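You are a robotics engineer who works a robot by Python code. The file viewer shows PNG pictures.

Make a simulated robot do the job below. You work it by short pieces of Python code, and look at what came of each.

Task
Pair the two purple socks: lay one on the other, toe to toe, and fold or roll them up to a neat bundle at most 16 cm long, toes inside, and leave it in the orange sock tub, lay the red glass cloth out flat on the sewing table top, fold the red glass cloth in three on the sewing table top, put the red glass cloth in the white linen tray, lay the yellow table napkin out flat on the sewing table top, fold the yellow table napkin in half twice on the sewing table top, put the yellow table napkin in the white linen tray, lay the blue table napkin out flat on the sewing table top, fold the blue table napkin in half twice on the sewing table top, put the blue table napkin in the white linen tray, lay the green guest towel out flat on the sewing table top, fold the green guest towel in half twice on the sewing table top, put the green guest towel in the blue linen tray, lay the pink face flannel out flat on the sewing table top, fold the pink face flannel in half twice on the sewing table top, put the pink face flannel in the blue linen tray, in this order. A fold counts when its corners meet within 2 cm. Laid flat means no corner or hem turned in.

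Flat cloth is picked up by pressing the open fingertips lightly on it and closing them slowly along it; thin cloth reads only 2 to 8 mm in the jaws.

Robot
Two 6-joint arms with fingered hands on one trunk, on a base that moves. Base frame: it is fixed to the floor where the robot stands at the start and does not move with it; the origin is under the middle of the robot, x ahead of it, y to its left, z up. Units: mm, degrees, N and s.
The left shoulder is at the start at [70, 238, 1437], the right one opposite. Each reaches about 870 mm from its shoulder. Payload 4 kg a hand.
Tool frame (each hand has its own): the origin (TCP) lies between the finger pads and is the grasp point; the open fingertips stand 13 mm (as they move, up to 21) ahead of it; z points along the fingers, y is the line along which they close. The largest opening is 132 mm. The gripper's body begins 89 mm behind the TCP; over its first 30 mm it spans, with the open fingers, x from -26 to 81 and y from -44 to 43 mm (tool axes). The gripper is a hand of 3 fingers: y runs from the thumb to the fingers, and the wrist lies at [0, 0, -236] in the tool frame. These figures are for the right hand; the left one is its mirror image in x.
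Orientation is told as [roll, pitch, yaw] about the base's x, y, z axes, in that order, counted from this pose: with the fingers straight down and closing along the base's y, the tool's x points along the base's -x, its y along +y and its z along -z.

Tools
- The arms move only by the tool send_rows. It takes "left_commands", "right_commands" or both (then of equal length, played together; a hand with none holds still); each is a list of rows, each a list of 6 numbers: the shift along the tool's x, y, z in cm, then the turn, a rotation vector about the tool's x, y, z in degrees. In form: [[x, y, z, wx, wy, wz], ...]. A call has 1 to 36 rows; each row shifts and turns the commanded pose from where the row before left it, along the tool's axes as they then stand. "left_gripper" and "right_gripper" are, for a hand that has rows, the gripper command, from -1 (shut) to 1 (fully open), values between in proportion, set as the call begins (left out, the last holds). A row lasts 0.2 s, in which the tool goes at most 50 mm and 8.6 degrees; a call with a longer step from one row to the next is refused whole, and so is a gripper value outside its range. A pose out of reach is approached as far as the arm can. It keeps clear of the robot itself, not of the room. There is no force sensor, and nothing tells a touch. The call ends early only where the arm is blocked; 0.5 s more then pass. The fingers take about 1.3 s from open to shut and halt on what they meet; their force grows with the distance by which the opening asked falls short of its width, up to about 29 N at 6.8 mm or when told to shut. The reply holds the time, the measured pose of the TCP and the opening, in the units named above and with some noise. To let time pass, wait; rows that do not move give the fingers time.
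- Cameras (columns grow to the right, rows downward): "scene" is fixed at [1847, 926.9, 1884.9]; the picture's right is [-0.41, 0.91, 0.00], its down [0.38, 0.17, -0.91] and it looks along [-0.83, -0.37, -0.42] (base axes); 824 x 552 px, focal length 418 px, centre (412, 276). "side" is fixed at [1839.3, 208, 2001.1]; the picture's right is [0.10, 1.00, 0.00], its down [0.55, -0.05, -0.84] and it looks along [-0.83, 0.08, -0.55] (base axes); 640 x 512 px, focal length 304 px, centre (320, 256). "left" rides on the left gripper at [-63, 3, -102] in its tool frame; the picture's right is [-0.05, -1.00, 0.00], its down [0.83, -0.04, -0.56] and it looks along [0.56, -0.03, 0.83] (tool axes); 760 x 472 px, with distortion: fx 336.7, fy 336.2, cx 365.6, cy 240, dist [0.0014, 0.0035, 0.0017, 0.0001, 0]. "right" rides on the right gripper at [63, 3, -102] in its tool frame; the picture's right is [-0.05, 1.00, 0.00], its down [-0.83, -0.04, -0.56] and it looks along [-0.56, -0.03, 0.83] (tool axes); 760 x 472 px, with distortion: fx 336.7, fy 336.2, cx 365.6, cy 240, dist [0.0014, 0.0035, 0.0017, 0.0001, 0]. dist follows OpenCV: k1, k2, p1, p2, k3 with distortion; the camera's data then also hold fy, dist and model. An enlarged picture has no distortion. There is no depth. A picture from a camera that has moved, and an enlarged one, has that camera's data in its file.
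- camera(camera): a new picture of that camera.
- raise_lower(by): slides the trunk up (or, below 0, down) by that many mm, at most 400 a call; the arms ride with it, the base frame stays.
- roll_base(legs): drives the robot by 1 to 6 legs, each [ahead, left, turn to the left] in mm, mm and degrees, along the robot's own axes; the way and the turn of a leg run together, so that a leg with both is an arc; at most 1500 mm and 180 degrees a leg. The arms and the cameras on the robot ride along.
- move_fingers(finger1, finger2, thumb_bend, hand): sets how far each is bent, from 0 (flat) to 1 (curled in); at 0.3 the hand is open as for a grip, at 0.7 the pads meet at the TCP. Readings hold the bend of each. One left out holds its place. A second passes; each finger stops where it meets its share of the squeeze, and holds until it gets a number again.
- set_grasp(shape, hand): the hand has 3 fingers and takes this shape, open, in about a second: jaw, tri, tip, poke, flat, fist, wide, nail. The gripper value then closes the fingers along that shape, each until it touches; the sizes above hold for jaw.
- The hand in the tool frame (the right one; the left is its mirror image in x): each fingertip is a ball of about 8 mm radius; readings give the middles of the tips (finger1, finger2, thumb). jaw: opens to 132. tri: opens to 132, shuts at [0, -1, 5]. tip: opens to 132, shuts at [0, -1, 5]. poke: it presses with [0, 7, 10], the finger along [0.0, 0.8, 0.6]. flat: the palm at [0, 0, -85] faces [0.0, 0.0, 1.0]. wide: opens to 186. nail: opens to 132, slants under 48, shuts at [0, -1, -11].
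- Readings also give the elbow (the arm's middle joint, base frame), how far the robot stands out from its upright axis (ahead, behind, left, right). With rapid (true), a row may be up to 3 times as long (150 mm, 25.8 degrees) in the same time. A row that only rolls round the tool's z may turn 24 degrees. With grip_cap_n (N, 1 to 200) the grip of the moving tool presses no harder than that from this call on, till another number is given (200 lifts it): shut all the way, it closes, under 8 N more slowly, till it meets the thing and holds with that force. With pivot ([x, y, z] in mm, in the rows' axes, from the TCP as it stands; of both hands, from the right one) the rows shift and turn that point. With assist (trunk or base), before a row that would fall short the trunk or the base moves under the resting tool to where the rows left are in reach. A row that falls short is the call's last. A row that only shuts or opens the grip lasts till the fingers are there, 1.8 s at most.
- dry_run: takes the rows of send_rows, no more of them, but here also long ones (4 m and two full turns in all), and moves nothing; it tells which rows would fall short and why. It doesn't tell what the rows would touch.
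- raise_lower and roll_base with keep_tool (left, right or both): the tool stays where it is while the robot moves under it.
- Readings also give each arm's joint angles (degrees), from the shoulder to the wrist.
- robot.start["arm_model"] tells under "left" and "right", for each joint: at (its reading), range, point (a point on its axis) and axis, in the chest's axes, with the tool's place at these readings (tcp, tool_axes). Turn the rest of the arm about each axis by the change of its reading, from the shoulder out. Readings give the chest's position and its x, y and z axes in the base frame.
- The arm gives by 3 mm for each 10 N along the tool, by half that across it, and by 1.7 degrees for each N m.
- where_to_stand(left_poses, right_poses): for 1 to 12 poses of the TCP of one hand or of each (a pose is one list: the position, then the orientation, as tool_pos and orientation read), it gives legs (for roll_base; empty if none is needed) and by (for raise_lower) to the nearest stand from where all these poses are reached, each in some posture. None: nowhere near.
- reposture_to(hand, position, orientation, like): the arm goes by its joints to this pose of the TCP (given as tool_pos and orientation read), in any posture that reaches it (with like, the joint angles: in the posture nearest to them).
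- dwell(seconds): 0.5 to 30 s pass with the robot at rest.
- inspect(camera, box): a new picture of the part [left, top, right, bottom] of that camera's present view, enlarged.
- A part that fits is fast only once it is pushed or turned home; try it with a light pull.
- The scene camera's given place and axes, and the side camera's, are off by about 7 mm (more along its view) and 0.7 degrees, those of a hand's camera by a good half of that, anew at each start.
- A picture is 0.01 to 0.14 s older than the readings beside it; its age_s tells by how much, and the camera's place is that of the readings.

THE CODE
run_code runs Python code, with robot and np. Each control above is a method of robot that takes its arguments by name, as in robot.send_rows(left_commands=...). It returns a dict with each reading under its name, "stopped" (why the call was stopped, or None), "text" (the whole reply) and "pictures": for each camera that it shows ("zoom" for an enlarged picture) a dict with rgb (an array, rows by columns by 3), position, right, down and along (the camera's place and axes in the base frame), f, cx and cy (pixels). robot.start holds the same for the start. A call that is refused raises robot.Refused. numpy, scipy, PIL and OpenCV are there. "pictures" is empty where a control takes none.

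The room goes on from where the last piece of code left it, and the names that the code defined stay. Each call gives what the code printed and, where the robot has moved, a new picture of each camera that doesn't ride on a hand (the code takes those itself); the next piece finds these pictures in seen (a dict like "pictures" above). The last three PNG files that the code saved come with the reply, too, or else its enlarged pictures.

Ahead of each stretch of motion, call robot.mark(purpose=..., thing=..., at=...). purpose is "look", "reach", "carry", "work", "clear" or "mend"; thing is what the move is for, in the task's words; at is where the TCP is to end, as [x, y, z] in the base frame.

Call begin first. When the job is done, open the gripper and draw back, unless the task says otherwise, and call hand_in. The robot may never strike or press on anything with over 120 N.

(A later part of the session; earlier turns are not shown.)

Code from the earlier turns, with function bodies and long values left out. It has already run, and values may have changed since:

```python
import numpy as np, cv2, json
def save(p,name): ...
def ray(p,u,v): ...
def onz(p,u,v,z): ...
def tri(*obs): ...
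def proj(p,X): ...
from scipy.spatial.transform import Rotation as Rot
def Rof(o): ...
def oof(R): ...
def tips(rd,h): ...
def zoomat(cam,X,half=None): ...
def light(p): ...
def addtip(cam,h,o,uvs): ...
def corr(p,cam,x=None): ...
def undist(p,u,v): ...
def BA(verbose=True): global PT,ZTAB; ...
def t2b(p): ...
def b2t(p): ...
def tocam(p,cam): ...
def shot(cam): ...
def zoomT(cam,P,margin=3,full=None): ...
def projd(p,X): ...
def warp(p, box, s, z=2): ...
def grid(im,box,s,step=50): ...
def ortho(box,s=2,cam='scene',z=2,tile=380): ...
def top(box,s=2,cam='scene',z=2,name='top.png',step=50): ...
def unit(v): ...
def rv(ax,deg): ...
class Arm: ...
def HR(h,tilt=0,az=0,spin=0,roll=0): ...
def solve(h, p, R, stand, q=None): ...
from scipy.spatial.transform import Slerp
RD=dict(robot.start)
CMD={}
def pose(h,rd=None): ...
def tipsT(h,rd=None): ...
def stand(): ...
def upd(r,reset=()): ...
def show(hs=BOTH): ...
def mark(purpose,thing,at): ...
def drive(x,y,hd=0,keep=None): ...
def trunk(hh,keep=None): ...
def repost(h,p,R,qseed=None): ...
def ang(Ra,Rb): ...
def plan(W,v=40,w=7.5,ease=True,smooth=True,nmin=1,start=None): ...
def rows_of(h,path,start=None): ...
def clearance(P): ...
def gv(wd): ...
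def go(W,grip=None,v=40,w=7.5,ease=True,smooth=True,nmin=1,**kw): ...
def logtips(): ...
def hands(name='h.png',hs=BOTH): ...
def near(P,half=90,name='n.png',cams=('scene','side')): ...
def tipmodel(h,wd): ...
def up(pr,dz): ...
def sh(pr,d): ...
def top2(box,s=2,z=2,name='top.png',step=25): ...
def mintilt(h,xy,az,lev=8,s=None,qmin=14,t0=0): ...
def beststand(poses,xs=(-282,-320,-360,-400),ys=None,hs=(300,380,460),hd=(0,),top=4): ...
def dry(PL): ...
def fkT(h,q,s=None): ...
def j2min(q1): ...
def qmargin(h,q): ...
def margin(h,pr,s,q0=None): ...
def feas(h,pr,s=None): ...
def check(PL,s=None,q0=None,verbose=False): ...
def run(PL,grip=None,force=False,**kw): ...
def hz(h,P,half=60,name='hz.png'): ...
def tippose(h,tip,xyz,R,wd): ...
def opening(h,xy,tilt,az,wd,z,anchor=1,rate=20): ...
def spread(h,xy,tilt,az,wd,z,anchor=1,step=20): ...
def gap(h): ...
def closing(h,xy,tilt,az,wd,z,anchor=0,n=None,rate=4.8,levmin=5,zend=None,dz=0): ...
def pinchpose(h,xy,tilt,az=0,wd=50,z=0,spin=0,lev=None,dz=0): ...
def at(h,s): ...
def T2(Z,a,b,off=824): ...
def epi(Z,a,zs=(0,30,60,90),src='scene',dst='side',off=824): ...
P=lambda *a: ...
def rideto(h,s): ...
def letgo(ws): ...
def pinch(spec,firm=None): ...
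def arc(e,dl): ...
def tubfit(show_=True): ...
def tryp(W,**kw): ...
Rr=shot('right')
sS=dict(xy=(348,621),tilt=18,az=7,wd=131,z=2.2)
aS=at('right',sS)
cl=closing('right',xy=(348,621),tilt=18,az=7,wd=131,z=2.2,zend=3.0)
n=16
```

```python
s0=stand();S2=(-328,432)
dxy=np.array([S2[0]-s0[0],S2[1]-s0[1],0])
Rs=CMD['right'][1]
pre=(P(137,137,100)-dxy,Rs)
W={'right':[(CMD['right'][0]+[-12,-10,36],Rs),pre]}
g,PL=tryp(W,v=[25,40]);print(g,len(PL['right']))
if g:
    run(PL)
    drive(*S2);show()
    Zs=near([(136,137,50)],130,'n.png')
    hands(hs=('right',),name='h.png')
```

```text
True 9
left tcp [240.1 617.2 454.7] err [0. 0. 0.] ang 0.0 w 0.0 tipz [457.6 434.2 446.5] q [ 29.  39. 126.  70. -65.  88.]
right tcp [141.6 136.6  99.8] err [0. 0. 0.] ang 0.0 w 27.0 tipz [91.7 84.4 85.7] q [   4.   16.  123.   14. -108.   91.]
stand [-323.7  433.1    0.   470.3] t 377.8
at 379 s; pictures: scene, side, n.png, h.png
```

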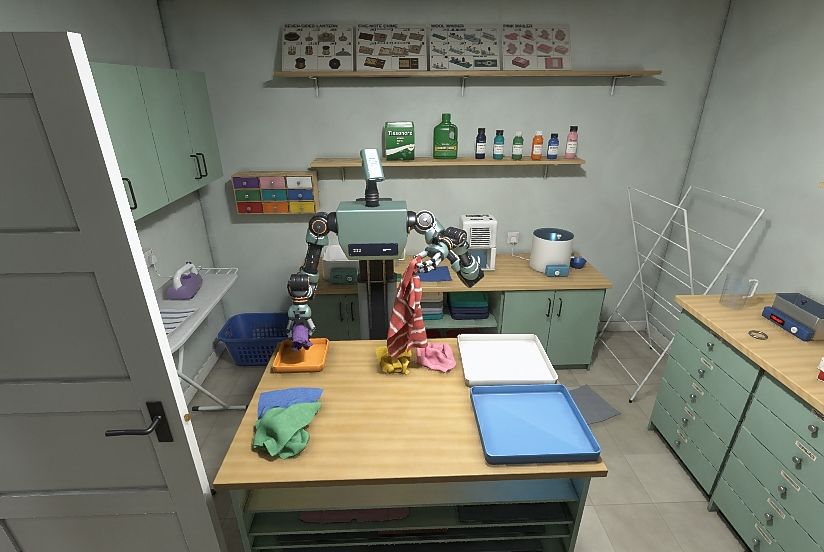

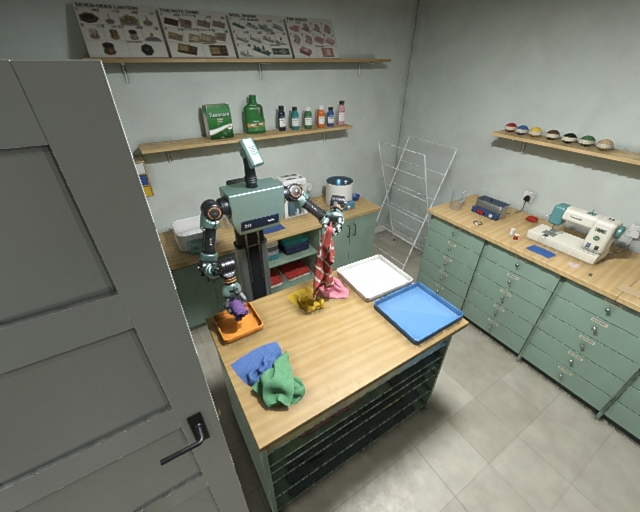

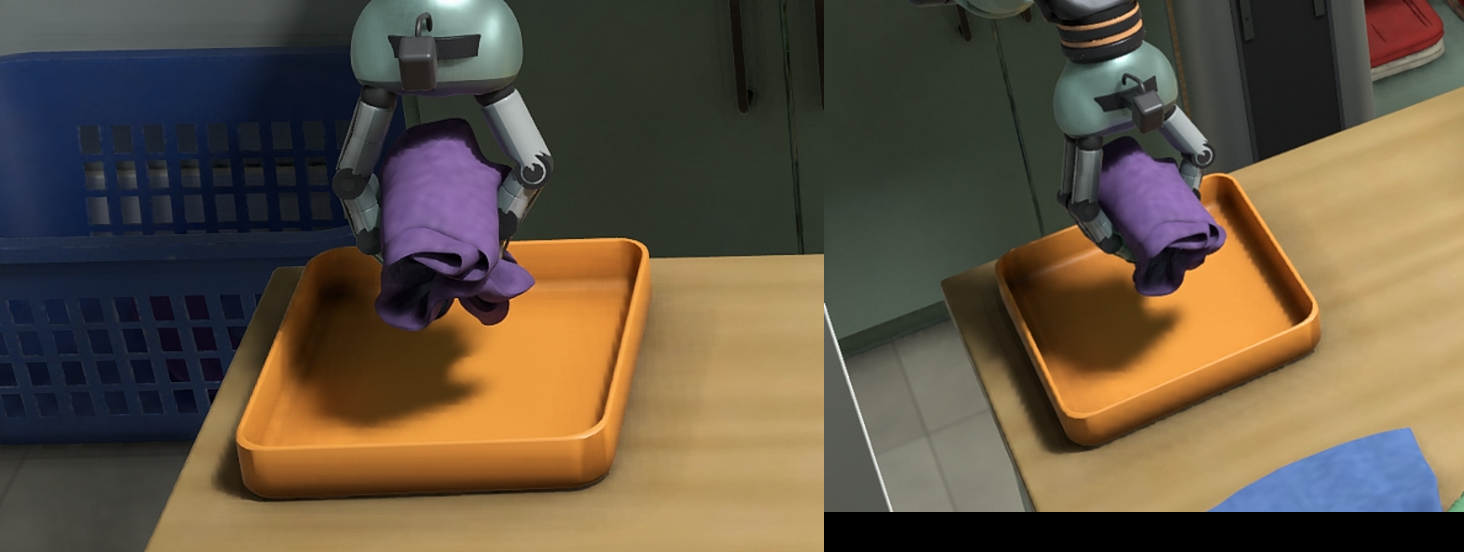

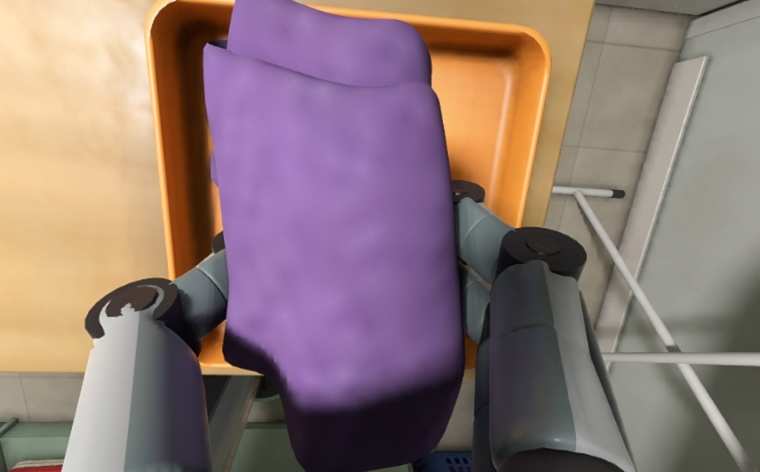

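```python
pT=(P(136,137,26),Rs)
go({'right':[pT]},v=22)
mark('clear','purple socks',(150,140,120))
letgo({'right':118})
go({'right':[up(pT,50),(P(160,150,125),HR('right',30,12))]},v=[18,30])
show(('right',))
Zs=near([(136,137,30)],110,'n.png')
hands(hs=('right',),name='h.png')
```

```text
opened {'right': 117.0}
right tcp [160.4 151.6 125. ] err [0.4 1.6 0. ] ang 0.3 w 118.1 tipz [118.9 106.5 112.6] q [ -0.  27. 127.  29. -92.  96.]
stand [-323.8  432.6    0.   470.2] t 386.3
at 387 s; pictures: scene, side, n.png, h.png
```

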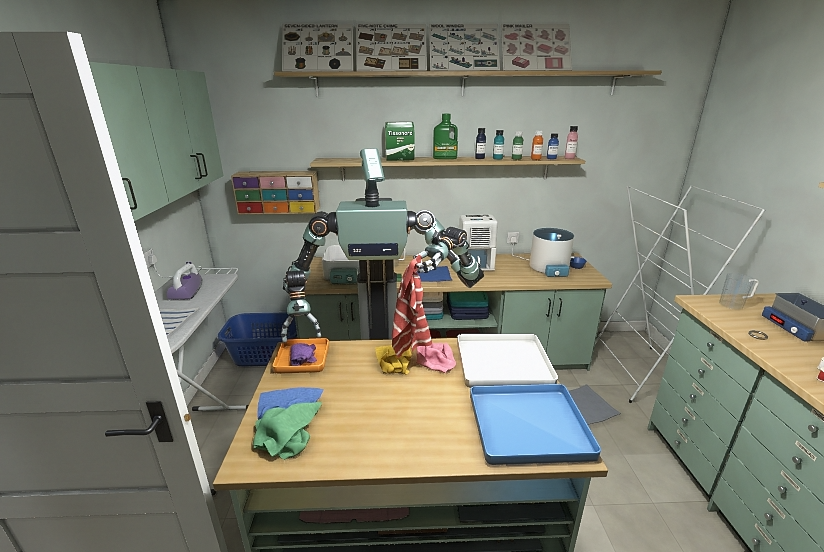

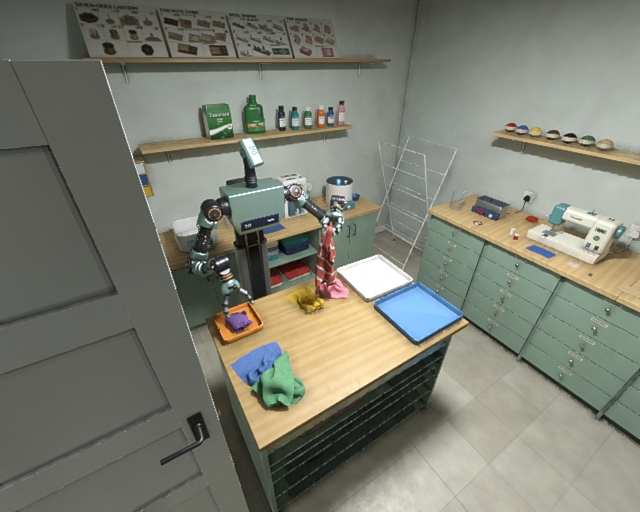

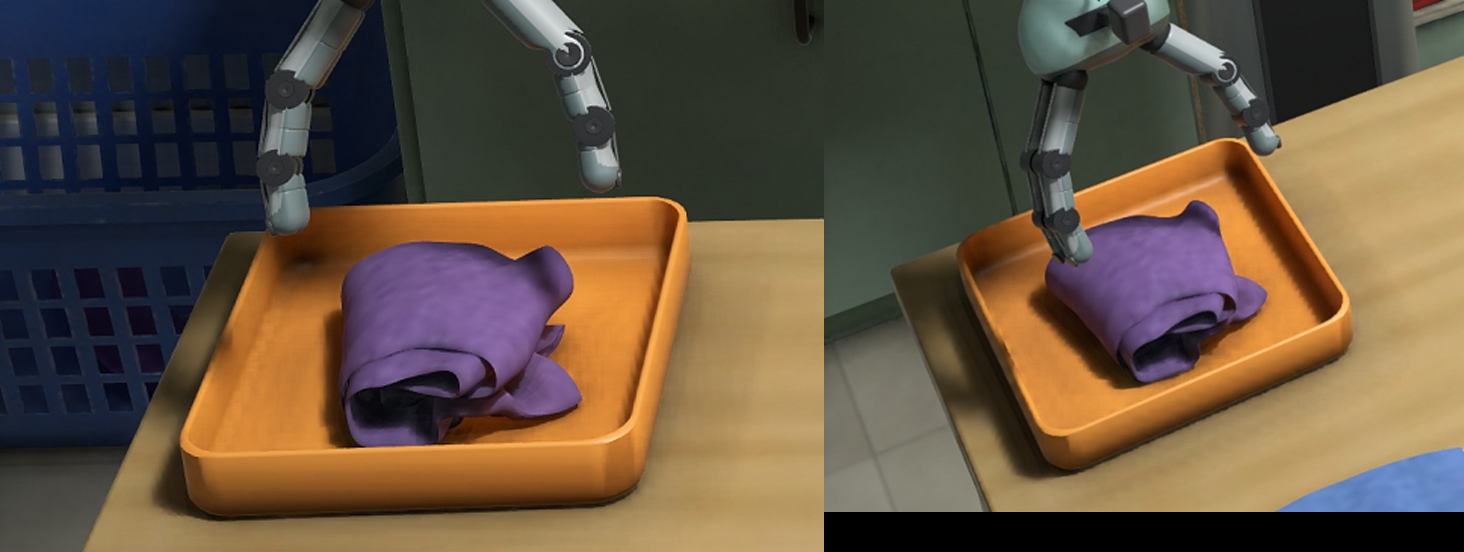

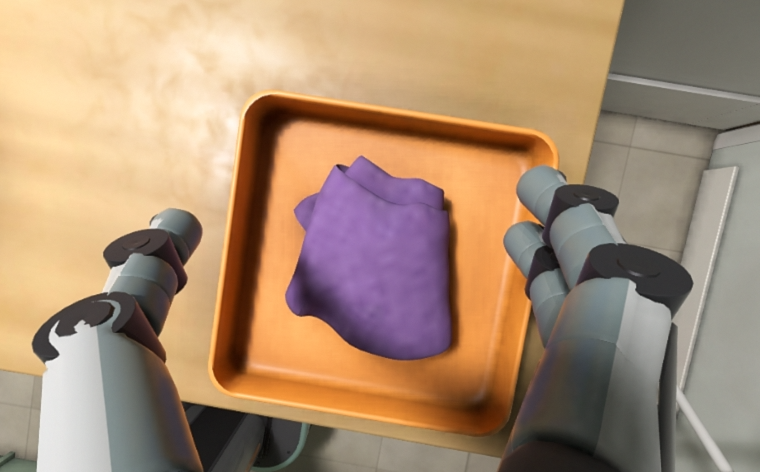

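```python
Rr=shot('right')
pts=[onz(Rr,*uv,z) for uv,z in (((294,210),10),((360,156),30),((443,191),20),((452,345),28),((400,359),38),((286,297),45),((296,315),45))]
pts=np.array(pts);print(pts.round())
D=np.linalg.norm(pts[:,None,:2]-pts[None,:,:2],axis=2);print('max',D.max())
print(CMD['left'][0])
Z=near([(240,615,250)],215,'n.png')
Z2=near([(230,610,130)],90,'n2.png')
```

```text
[[161. 202.  10.]
 [203. 161.  30.]
 [191. 102.  20.]
 [ 90.  80.  28.]
 [ 79. 114.  38.]
 [108. 191.  45.]
 [ 98. 183.  45.]]
max 141.92989194698768
[240.1 617.2 454.7]
at 387 s; pictures: n.png, n2.png
```

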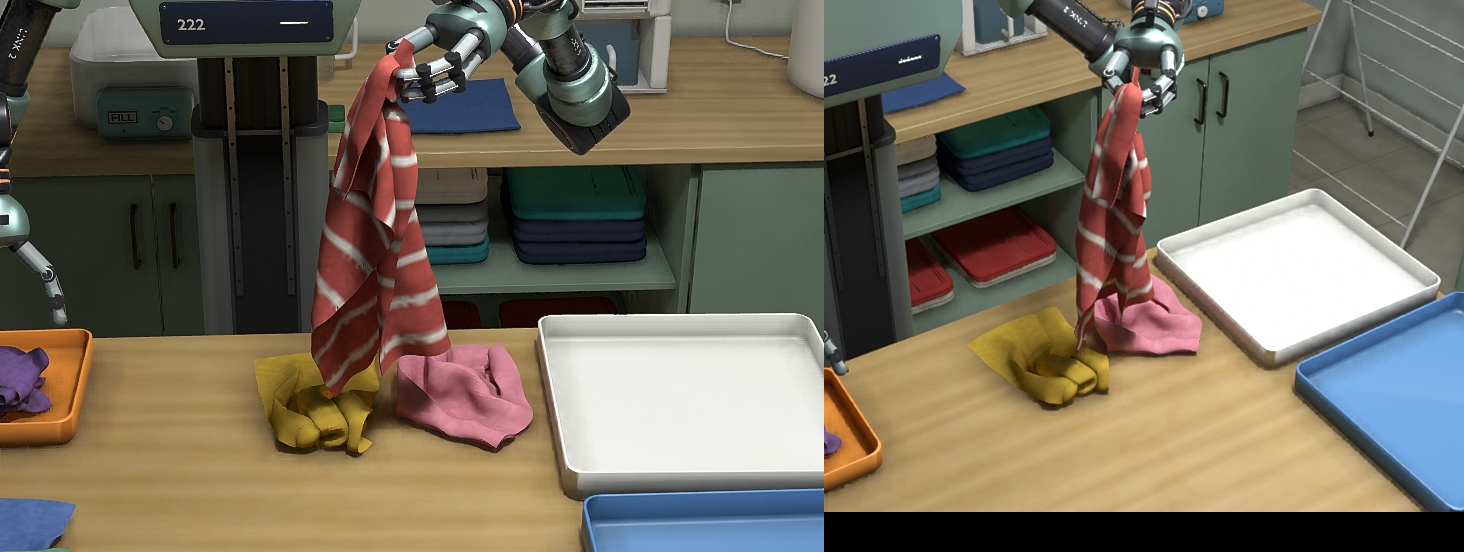

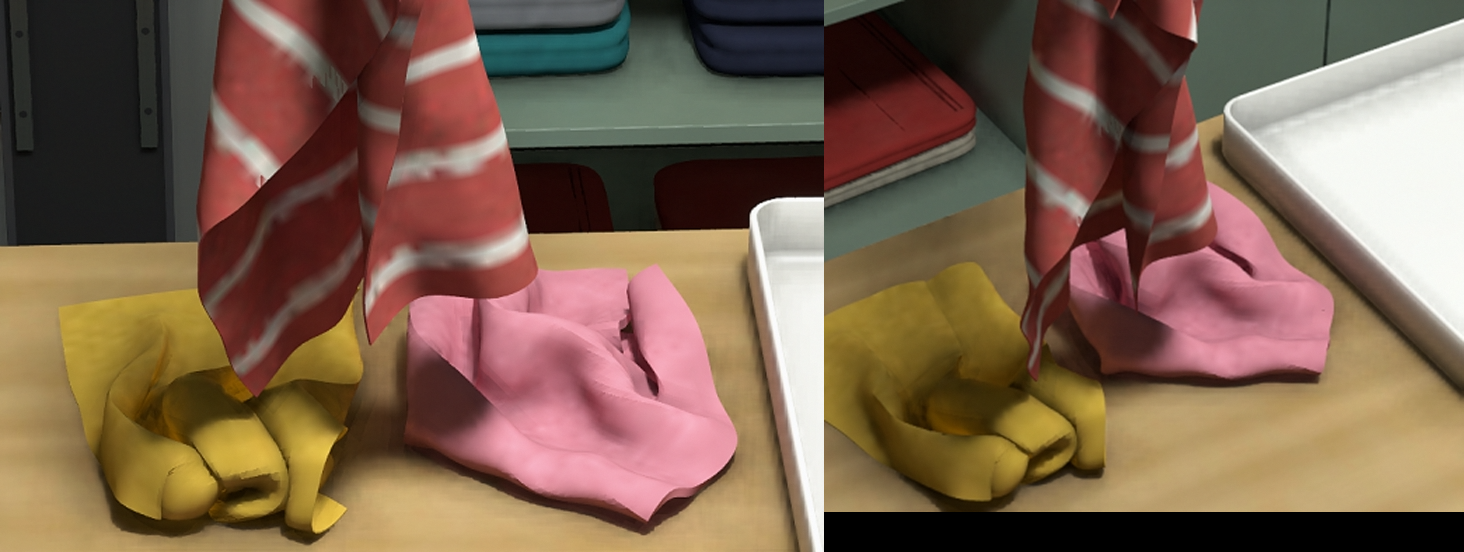

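```python
R1=T2(Z2,(256,396),(1034,380));R2=T2(Z2,(371,345),(1137,312));print(R1,R2)
print(T2(Z2,(199,282),(1021,322)))
off=R1[0]-CMD['left'][0];print(off)
st=P(310,372,0)-off;st[2]=455
dv=np.array([np.cos(np.radians(76)),np.sin(np.radians(76)),0])
z0=-off[2]+2
WL=[(st+[0,0,-30],HR('left',78,44)),(P(*st[:2],z0),HR('left',76,44)),(P(*st[:2],z0-110)+dv*110,HR('left',68,42)),(P(*st[:2],z0-220)+dv*215,HR('left',56,38)),(P(*st[:2],42)+dv*305,HR('left',42,34))]
for pr in WL: print(pr[0],feas('left',pr))
hov=(P(270,215,150),HR('right',28,50));print(feas('right',hov))
```

```text
(array([228. , 541. ,  59.1]), [0.1, 0.1]) (array([253.9, 594.8, 104.8]), [0.5, 0.5])
(array([257.6, 514.8, 140. ]), [3.0, 3.0])
[ -12.1  -76.2 -395.6]
[322.1 448.2 425. ] (0.0, 0, 186, [35, -14, 109, 32, -79, 62])
[322.1 448.2 397.6] (0.0, -1, 181, [33, -14, 109, 31, -79, 60])
[348.7 555.  287.6] (0.0, 18, 165, [28, 6, 100, 47, -71, 57])
[374.1 656.9 177.6] (0.0, 28, 176, [29, 16, 83, 50, -68, 50])
[395.9 744.2  42. ] (0.0, 33, 163, [39, 17, 49, 46, -61, 36])
(0.0, 12, 169, [28, 11, 95, 33, -103, 50])
at 387 s; pictures: none, as the robot has not moved
```

```python
WL=[(P(300,520,452),HR('left',78,44)),(P(322,456,422),HR('left',78,46)),(P(323,458,394),HR('left',76,46))]+WL[2:]
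mark('carry','red glass cloth',WL[-1][0])
pr0=CMD['right']
def lerp(a,b,t): return (a[0]+(b[0]-a[0])*t,Slerp([0,1],Rot.from_matrix([a[1],b[1]]))(t).as_matrix())
W={'left':WL[:3],'right':[lerp(pr0,hov,.5),lerp(pr0,hov,.9),hov]}
g,PL=tryp(W,v=[34,22,10]);print(g,len(PL['left']))
if g:
    run(PL,grip={'right':36})
    W={'left':WL[3:]}
    g,PL=tryp(W,v=[28,36,36]);print(g,len(PL['left']))
    if g: run(PL)
    show()
    top2((180,520,240,800),1.25,8,'t2.png',50)
    Z=near([(310,400,10)],90,'n.png')
```

```text
True 11
True 15
left tcp [396.3 743.4  42.2] err [ 0.4 -0.8  0.2] ang 0.2 w 0.0 tipz [37.4 22.3 31.4] q [ 37.  17.  52.  46. -62.  37.]
right tcp [268.6 216.7 149.7] err [-1.4  1.7 -0.3] ang 0.3 w 35.7 tipz [143.3 131.4 138. ] q [  28.   12.   97.   34. -104.   51.]
stand [-321.6  434.9    0.   470.2] t 394.2
at 394 s; pictures: scene, side, t2.png, n.png
```

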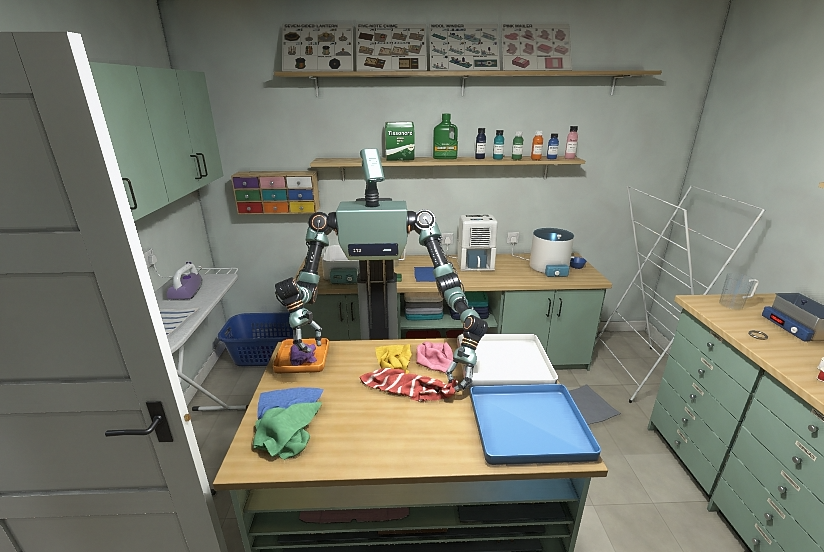

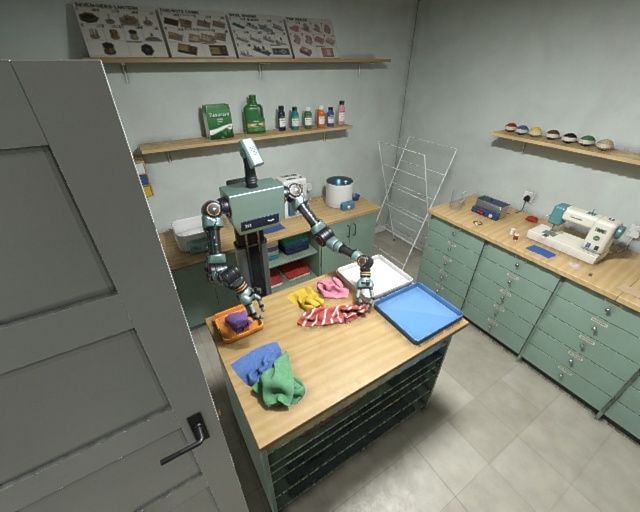

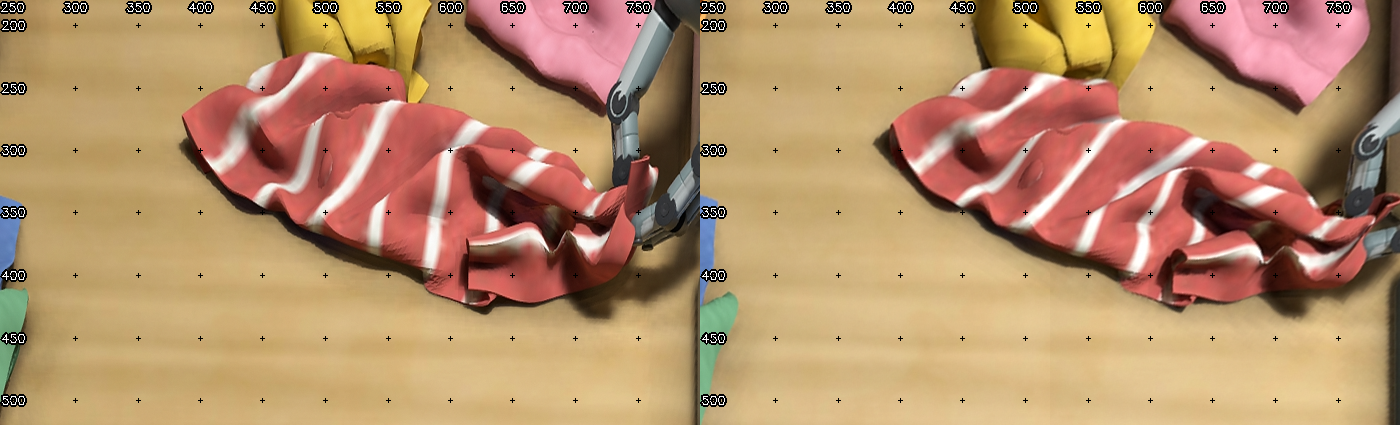

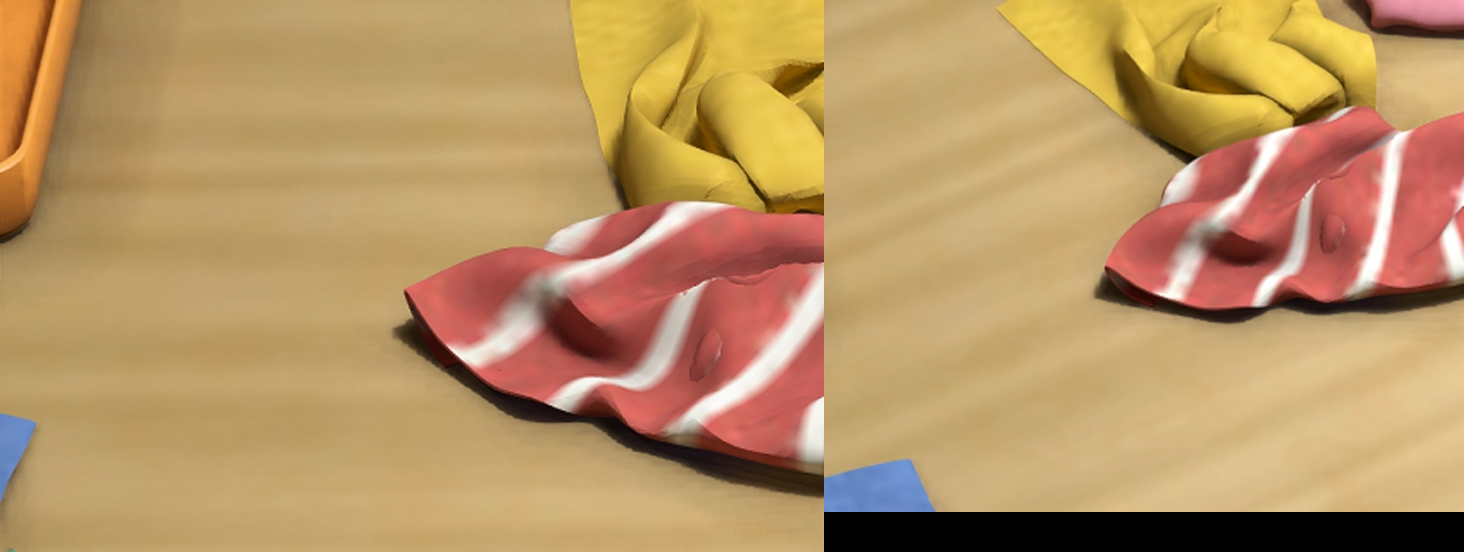

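```python
Z=near([(300,405,10)],40,'n.png')
z=hz('right',(300,410,10),70,'hz.png')
Z2=near([(390,660,25)],75,'n2.png')
```

```text
at 394 s; pictures: n.png, hz.png, n2.png
```

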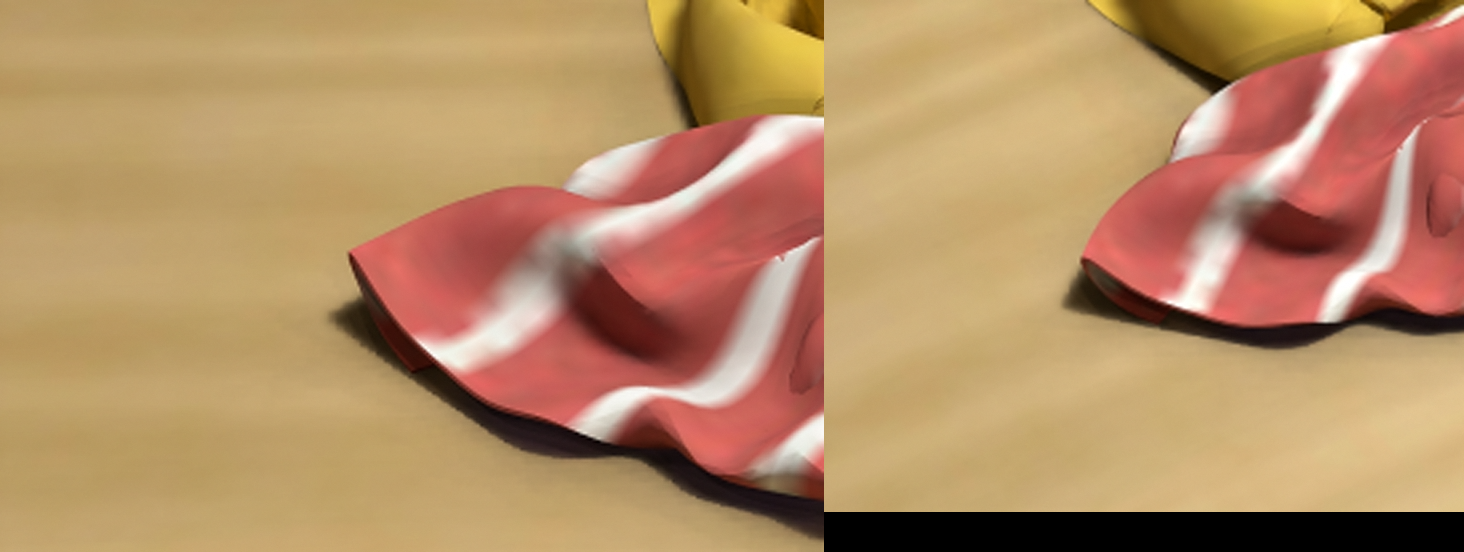

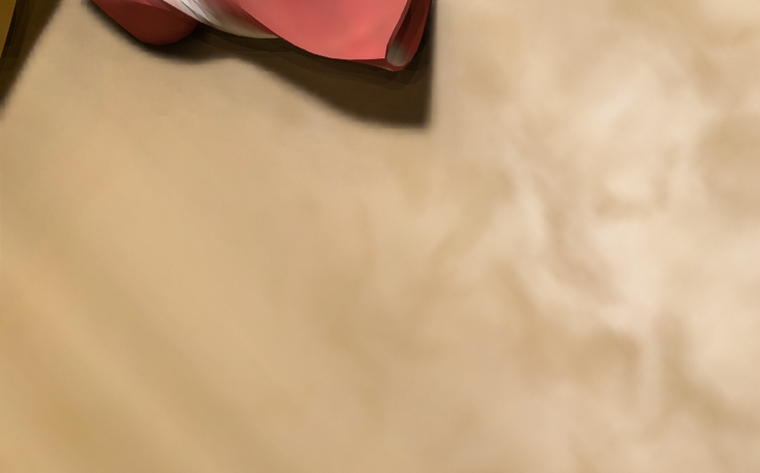

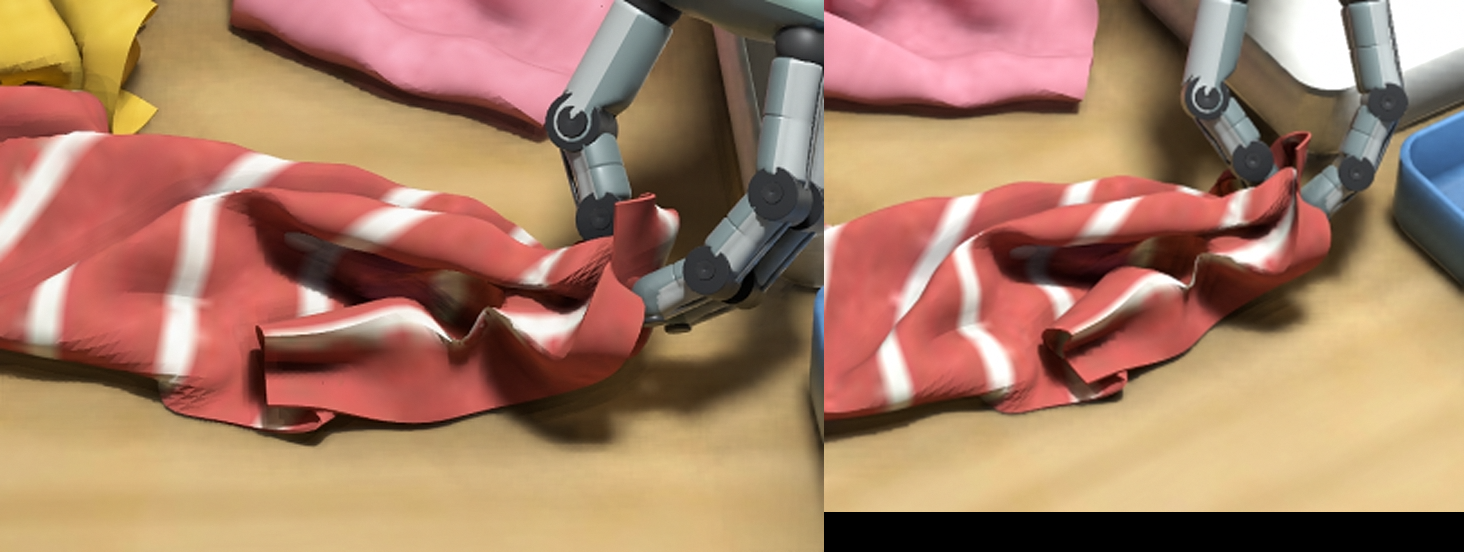

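```python
WL=[(P(378,680,170),HR('left',56,42)),(P(350,585,320),HR('left',68,52)),(P(325,520,455),HR('left',78,62))]
for pr in WL: print(pr[0],feas('left',pr))
g,PL=tryp({'left':WL},v=38);print(g,len(PL['left']))
if g:
    mark('carry','red glass cloth',WL[-1][0])
    run(PL);show(('left',))
    import time; time.sleep(1.5)
    Z=near([(325,480,260)],210,'n.png')
    Z2=near([(325,470,280)],90,'n2.png')
```

```text
[378. 680. 170.] (0.0, 32, 184, [31, 19, 77, 58, -69, 43])
[350. 585. 320.] (0.0, 29, 187, [35, 15, 93, 63, -77, 51])
[325. 520. 455.] (0.0, 27, 222, [47, 9, 94, 70, -82, 56])
True 14
left tcp [326.  517.  454.5] err [ 1.  -3.  -0.5] ang 0.0 w 0.0 tipz [456.7 433.9 446.3] q [ 47.   9.  95.  69. -82.  57.]
stand [-321.2  434.5    0.   470.2] t 397.7
at 400 s; pictures: scene, side, n.png, n2.png
```

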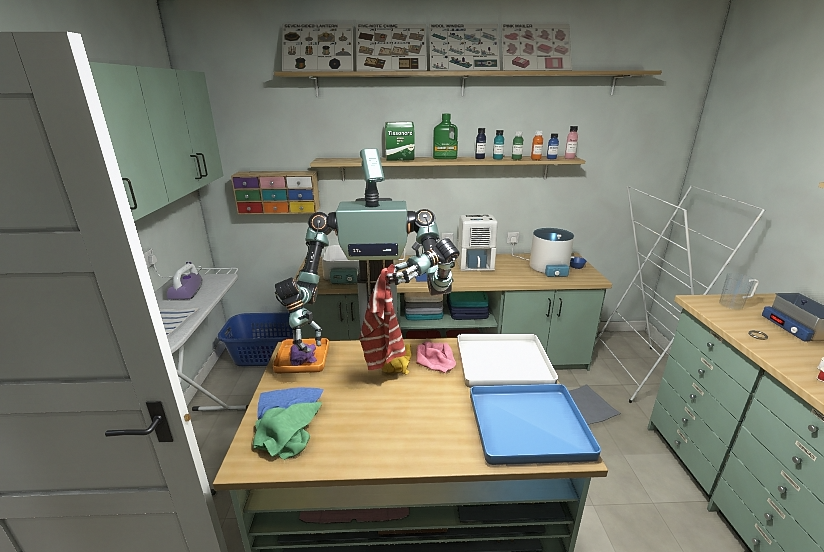

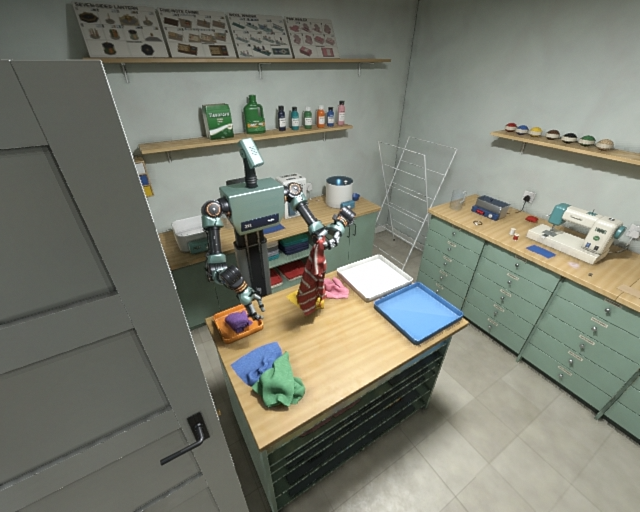

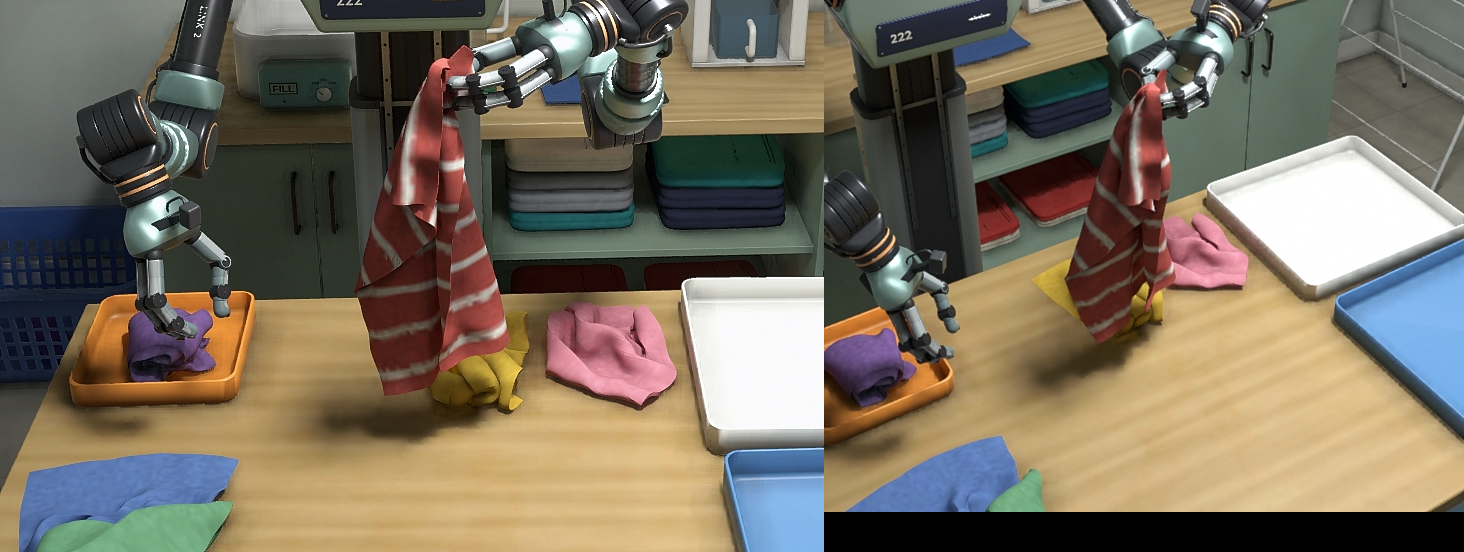

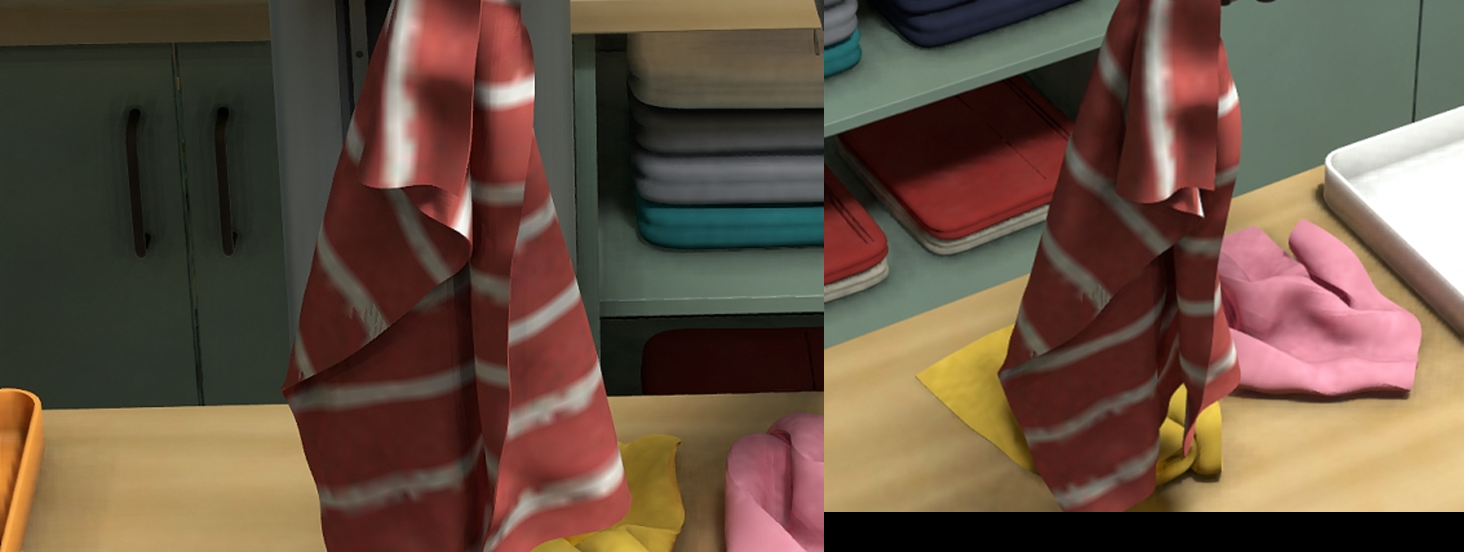

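```python
Z=near([(320,450,130)],100,'n.png')
hands(hs=('right',),name='h.png')
```

```text
at 401 s; pictures: n.png, h.png
```

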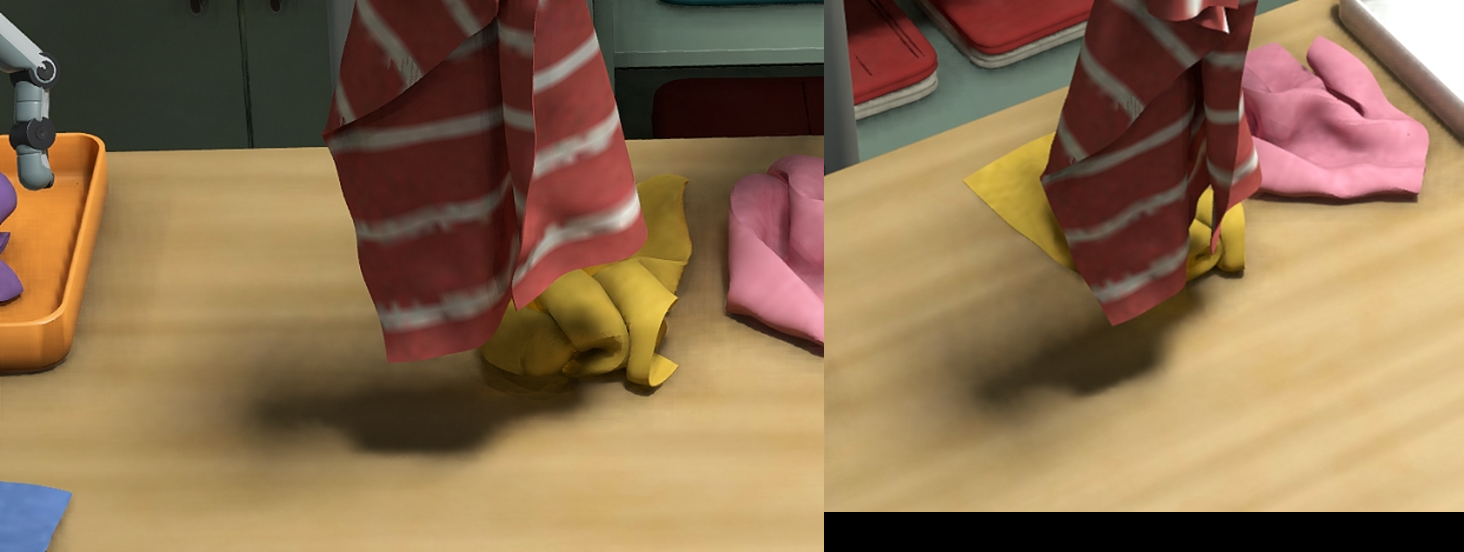

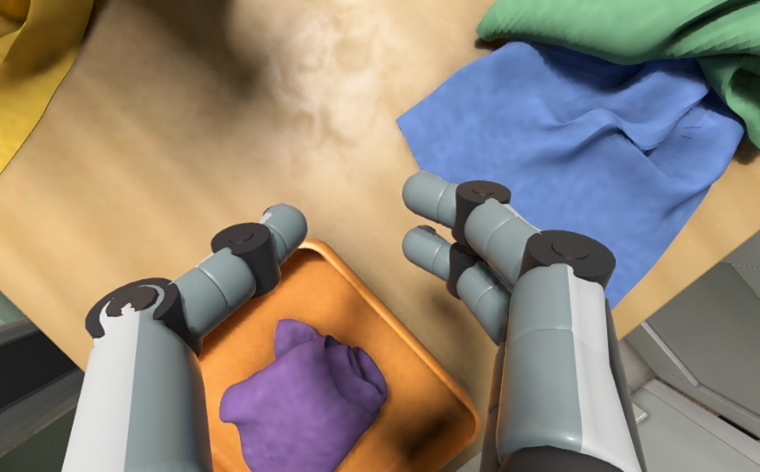

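```python
for n,a,b in (('R1',(388,362),(1113,325)),('stripe1 L',(379,322),(1097,294)),('stripe2 L',(358,236),(1064,222)),('fold',(325,135),(1042,180)),('R2',(516,308),(1213,250)),('hem bend',(478,345),(1184,285))):
    print(n,T2(Z,a,b))
print(CMD['left'][0])
```

```text
R1 (array([320.1, 426.7,  69.8]), [0.0, 0.0])
stripe1 L (array([306.4, 422.5,  87.2]), [1.3, 1.3])
stripe2 L (array([279.2, 413.3, 128.7]), [5.9, 5.9])
fold (array([285.6, 396.3, 188.3]), [1.9, 1.9])
R2 (array([334.4, 496.5, 113.7]), [0.9, 0.9])
hem bend (array([330.8, 475.9,  88.6]), [1.3, 1.3])
[325. 520. 455.]
at 401 s; pictures: none, as the robot has not moved
```

```python
WL=[(P(350,450,440),HR('left',78,64)),(P(346,412,405),HR('left',78,66)),(P(322,408,368),HR('left',77,66)),(P(262,410,312),HR('left',74,68)),(P(222,412,272),HR('left',72,70))]
for pr in WL: print(pr[0],feas('left',pr))
hov=(P(325,250,110),HR('right',26,84));print(feas('right',hov),feas('right',(P(322,330,15),HR('right',25,88))))
pr0=CMD['right']
W={'left':WL,'right':[lerp(pr0,hov,t) for t in (.15,.3,.5,.8,1)]}
g,PL=tryp(W,v=[28,20,16,22,22]);print(g,len(PL['left']))
```

```text
[350. 450. 440.] (0.0, 16, 229, [49, -2, 86, 61, -81, 51])
[346. 412. 405.] (0.0, 10, 216, [46, -7, 85, 58, -80, 46])
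[322. 408. 368.] (0.0, 6, 190, [39, -9, 91, 56, -81, 44])
[262. 410. 312.] (0.0, 1, 165, [26, -10, 102, 54, -86, 42])
[222. 412. 272.] (0.0, -1, 167, [18, -11, 108, 53, -88, 39])
(0.0, 14, 223, [47, 5, 56, 30, -101, 9]) (0.0, 15, 174, [49, -3, 36, 23, -84, 2])
left hand would fall short: row 15, 16 (row 15: the arm would meet the robot's body; short by 21.0 mm and 1.0 degrees; the last pose is in reach with the trunk moved by -100.0 mm; with assist the robot looks for a place from which the rows are in reach)
left f
False 16
at 401 s; pictures: scene, side
```

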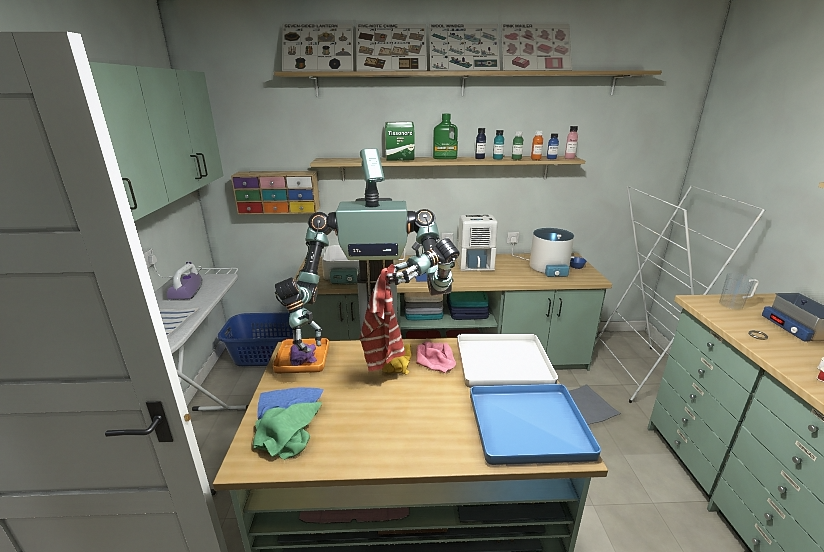

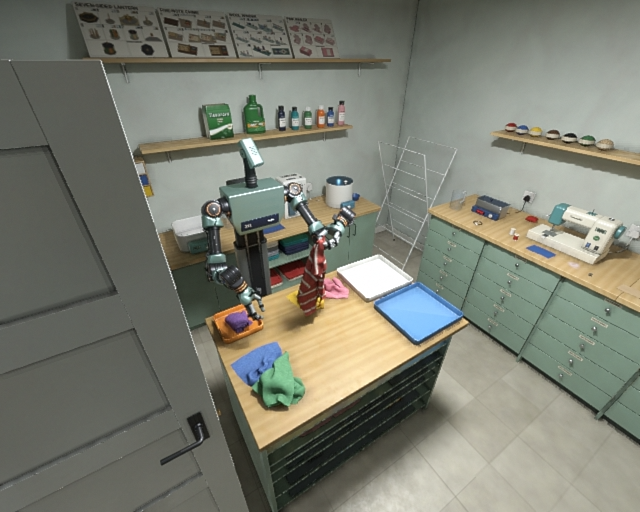

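```python
WL=[(P(350,470,440),HR('left',78,64)),(P(348,438,405),HR('left',78,65)),(P(326,434,368),HR('left',77,66)),(P(272,438,316),HR('left',74,68)),(P(236,444,280),HR('left',72,70))]
hov=(P(330,270,110),HR('right',26,84))
W={'left':WL,'right':[lerp(pr0,hov,t) for t in (.15,.3,.5,.8,1)]}
g,PL=tryp(W,v=[28,20,16,22,22]);print(g,len(PL['left']))
if g:
    mark('carry','red glass cloth',WL[-1][0])
    run(PL);show()
    top2((150,450,250,560),2.1,5,'t2.png',25)
    Z=near([(290,390,30)],100,'n.png')
    hands(hs=('right',),name='h.png')
```

```text
True 15
left tcp [236.1 442.2 279.8] err [ 0.1 -1.8 -0.2] ang 0.1 w 0.0 tipz [281.2 259.1 271.1] q [ 22.  -4. 106.  60. -87.  42.]
right tcp [329.8 271.3 110.2] err [-0.2  1.3  0.2] ang 0.3 w 35.7 tipz [103.3  92.2  98.4] q [  48.    3.   56.   29. -100.   10.]
stand [-321.5  433.6    0.   468.7] t 404.5
at 405 s; pictures: scene, side, t2.png, n.png, h.png
```

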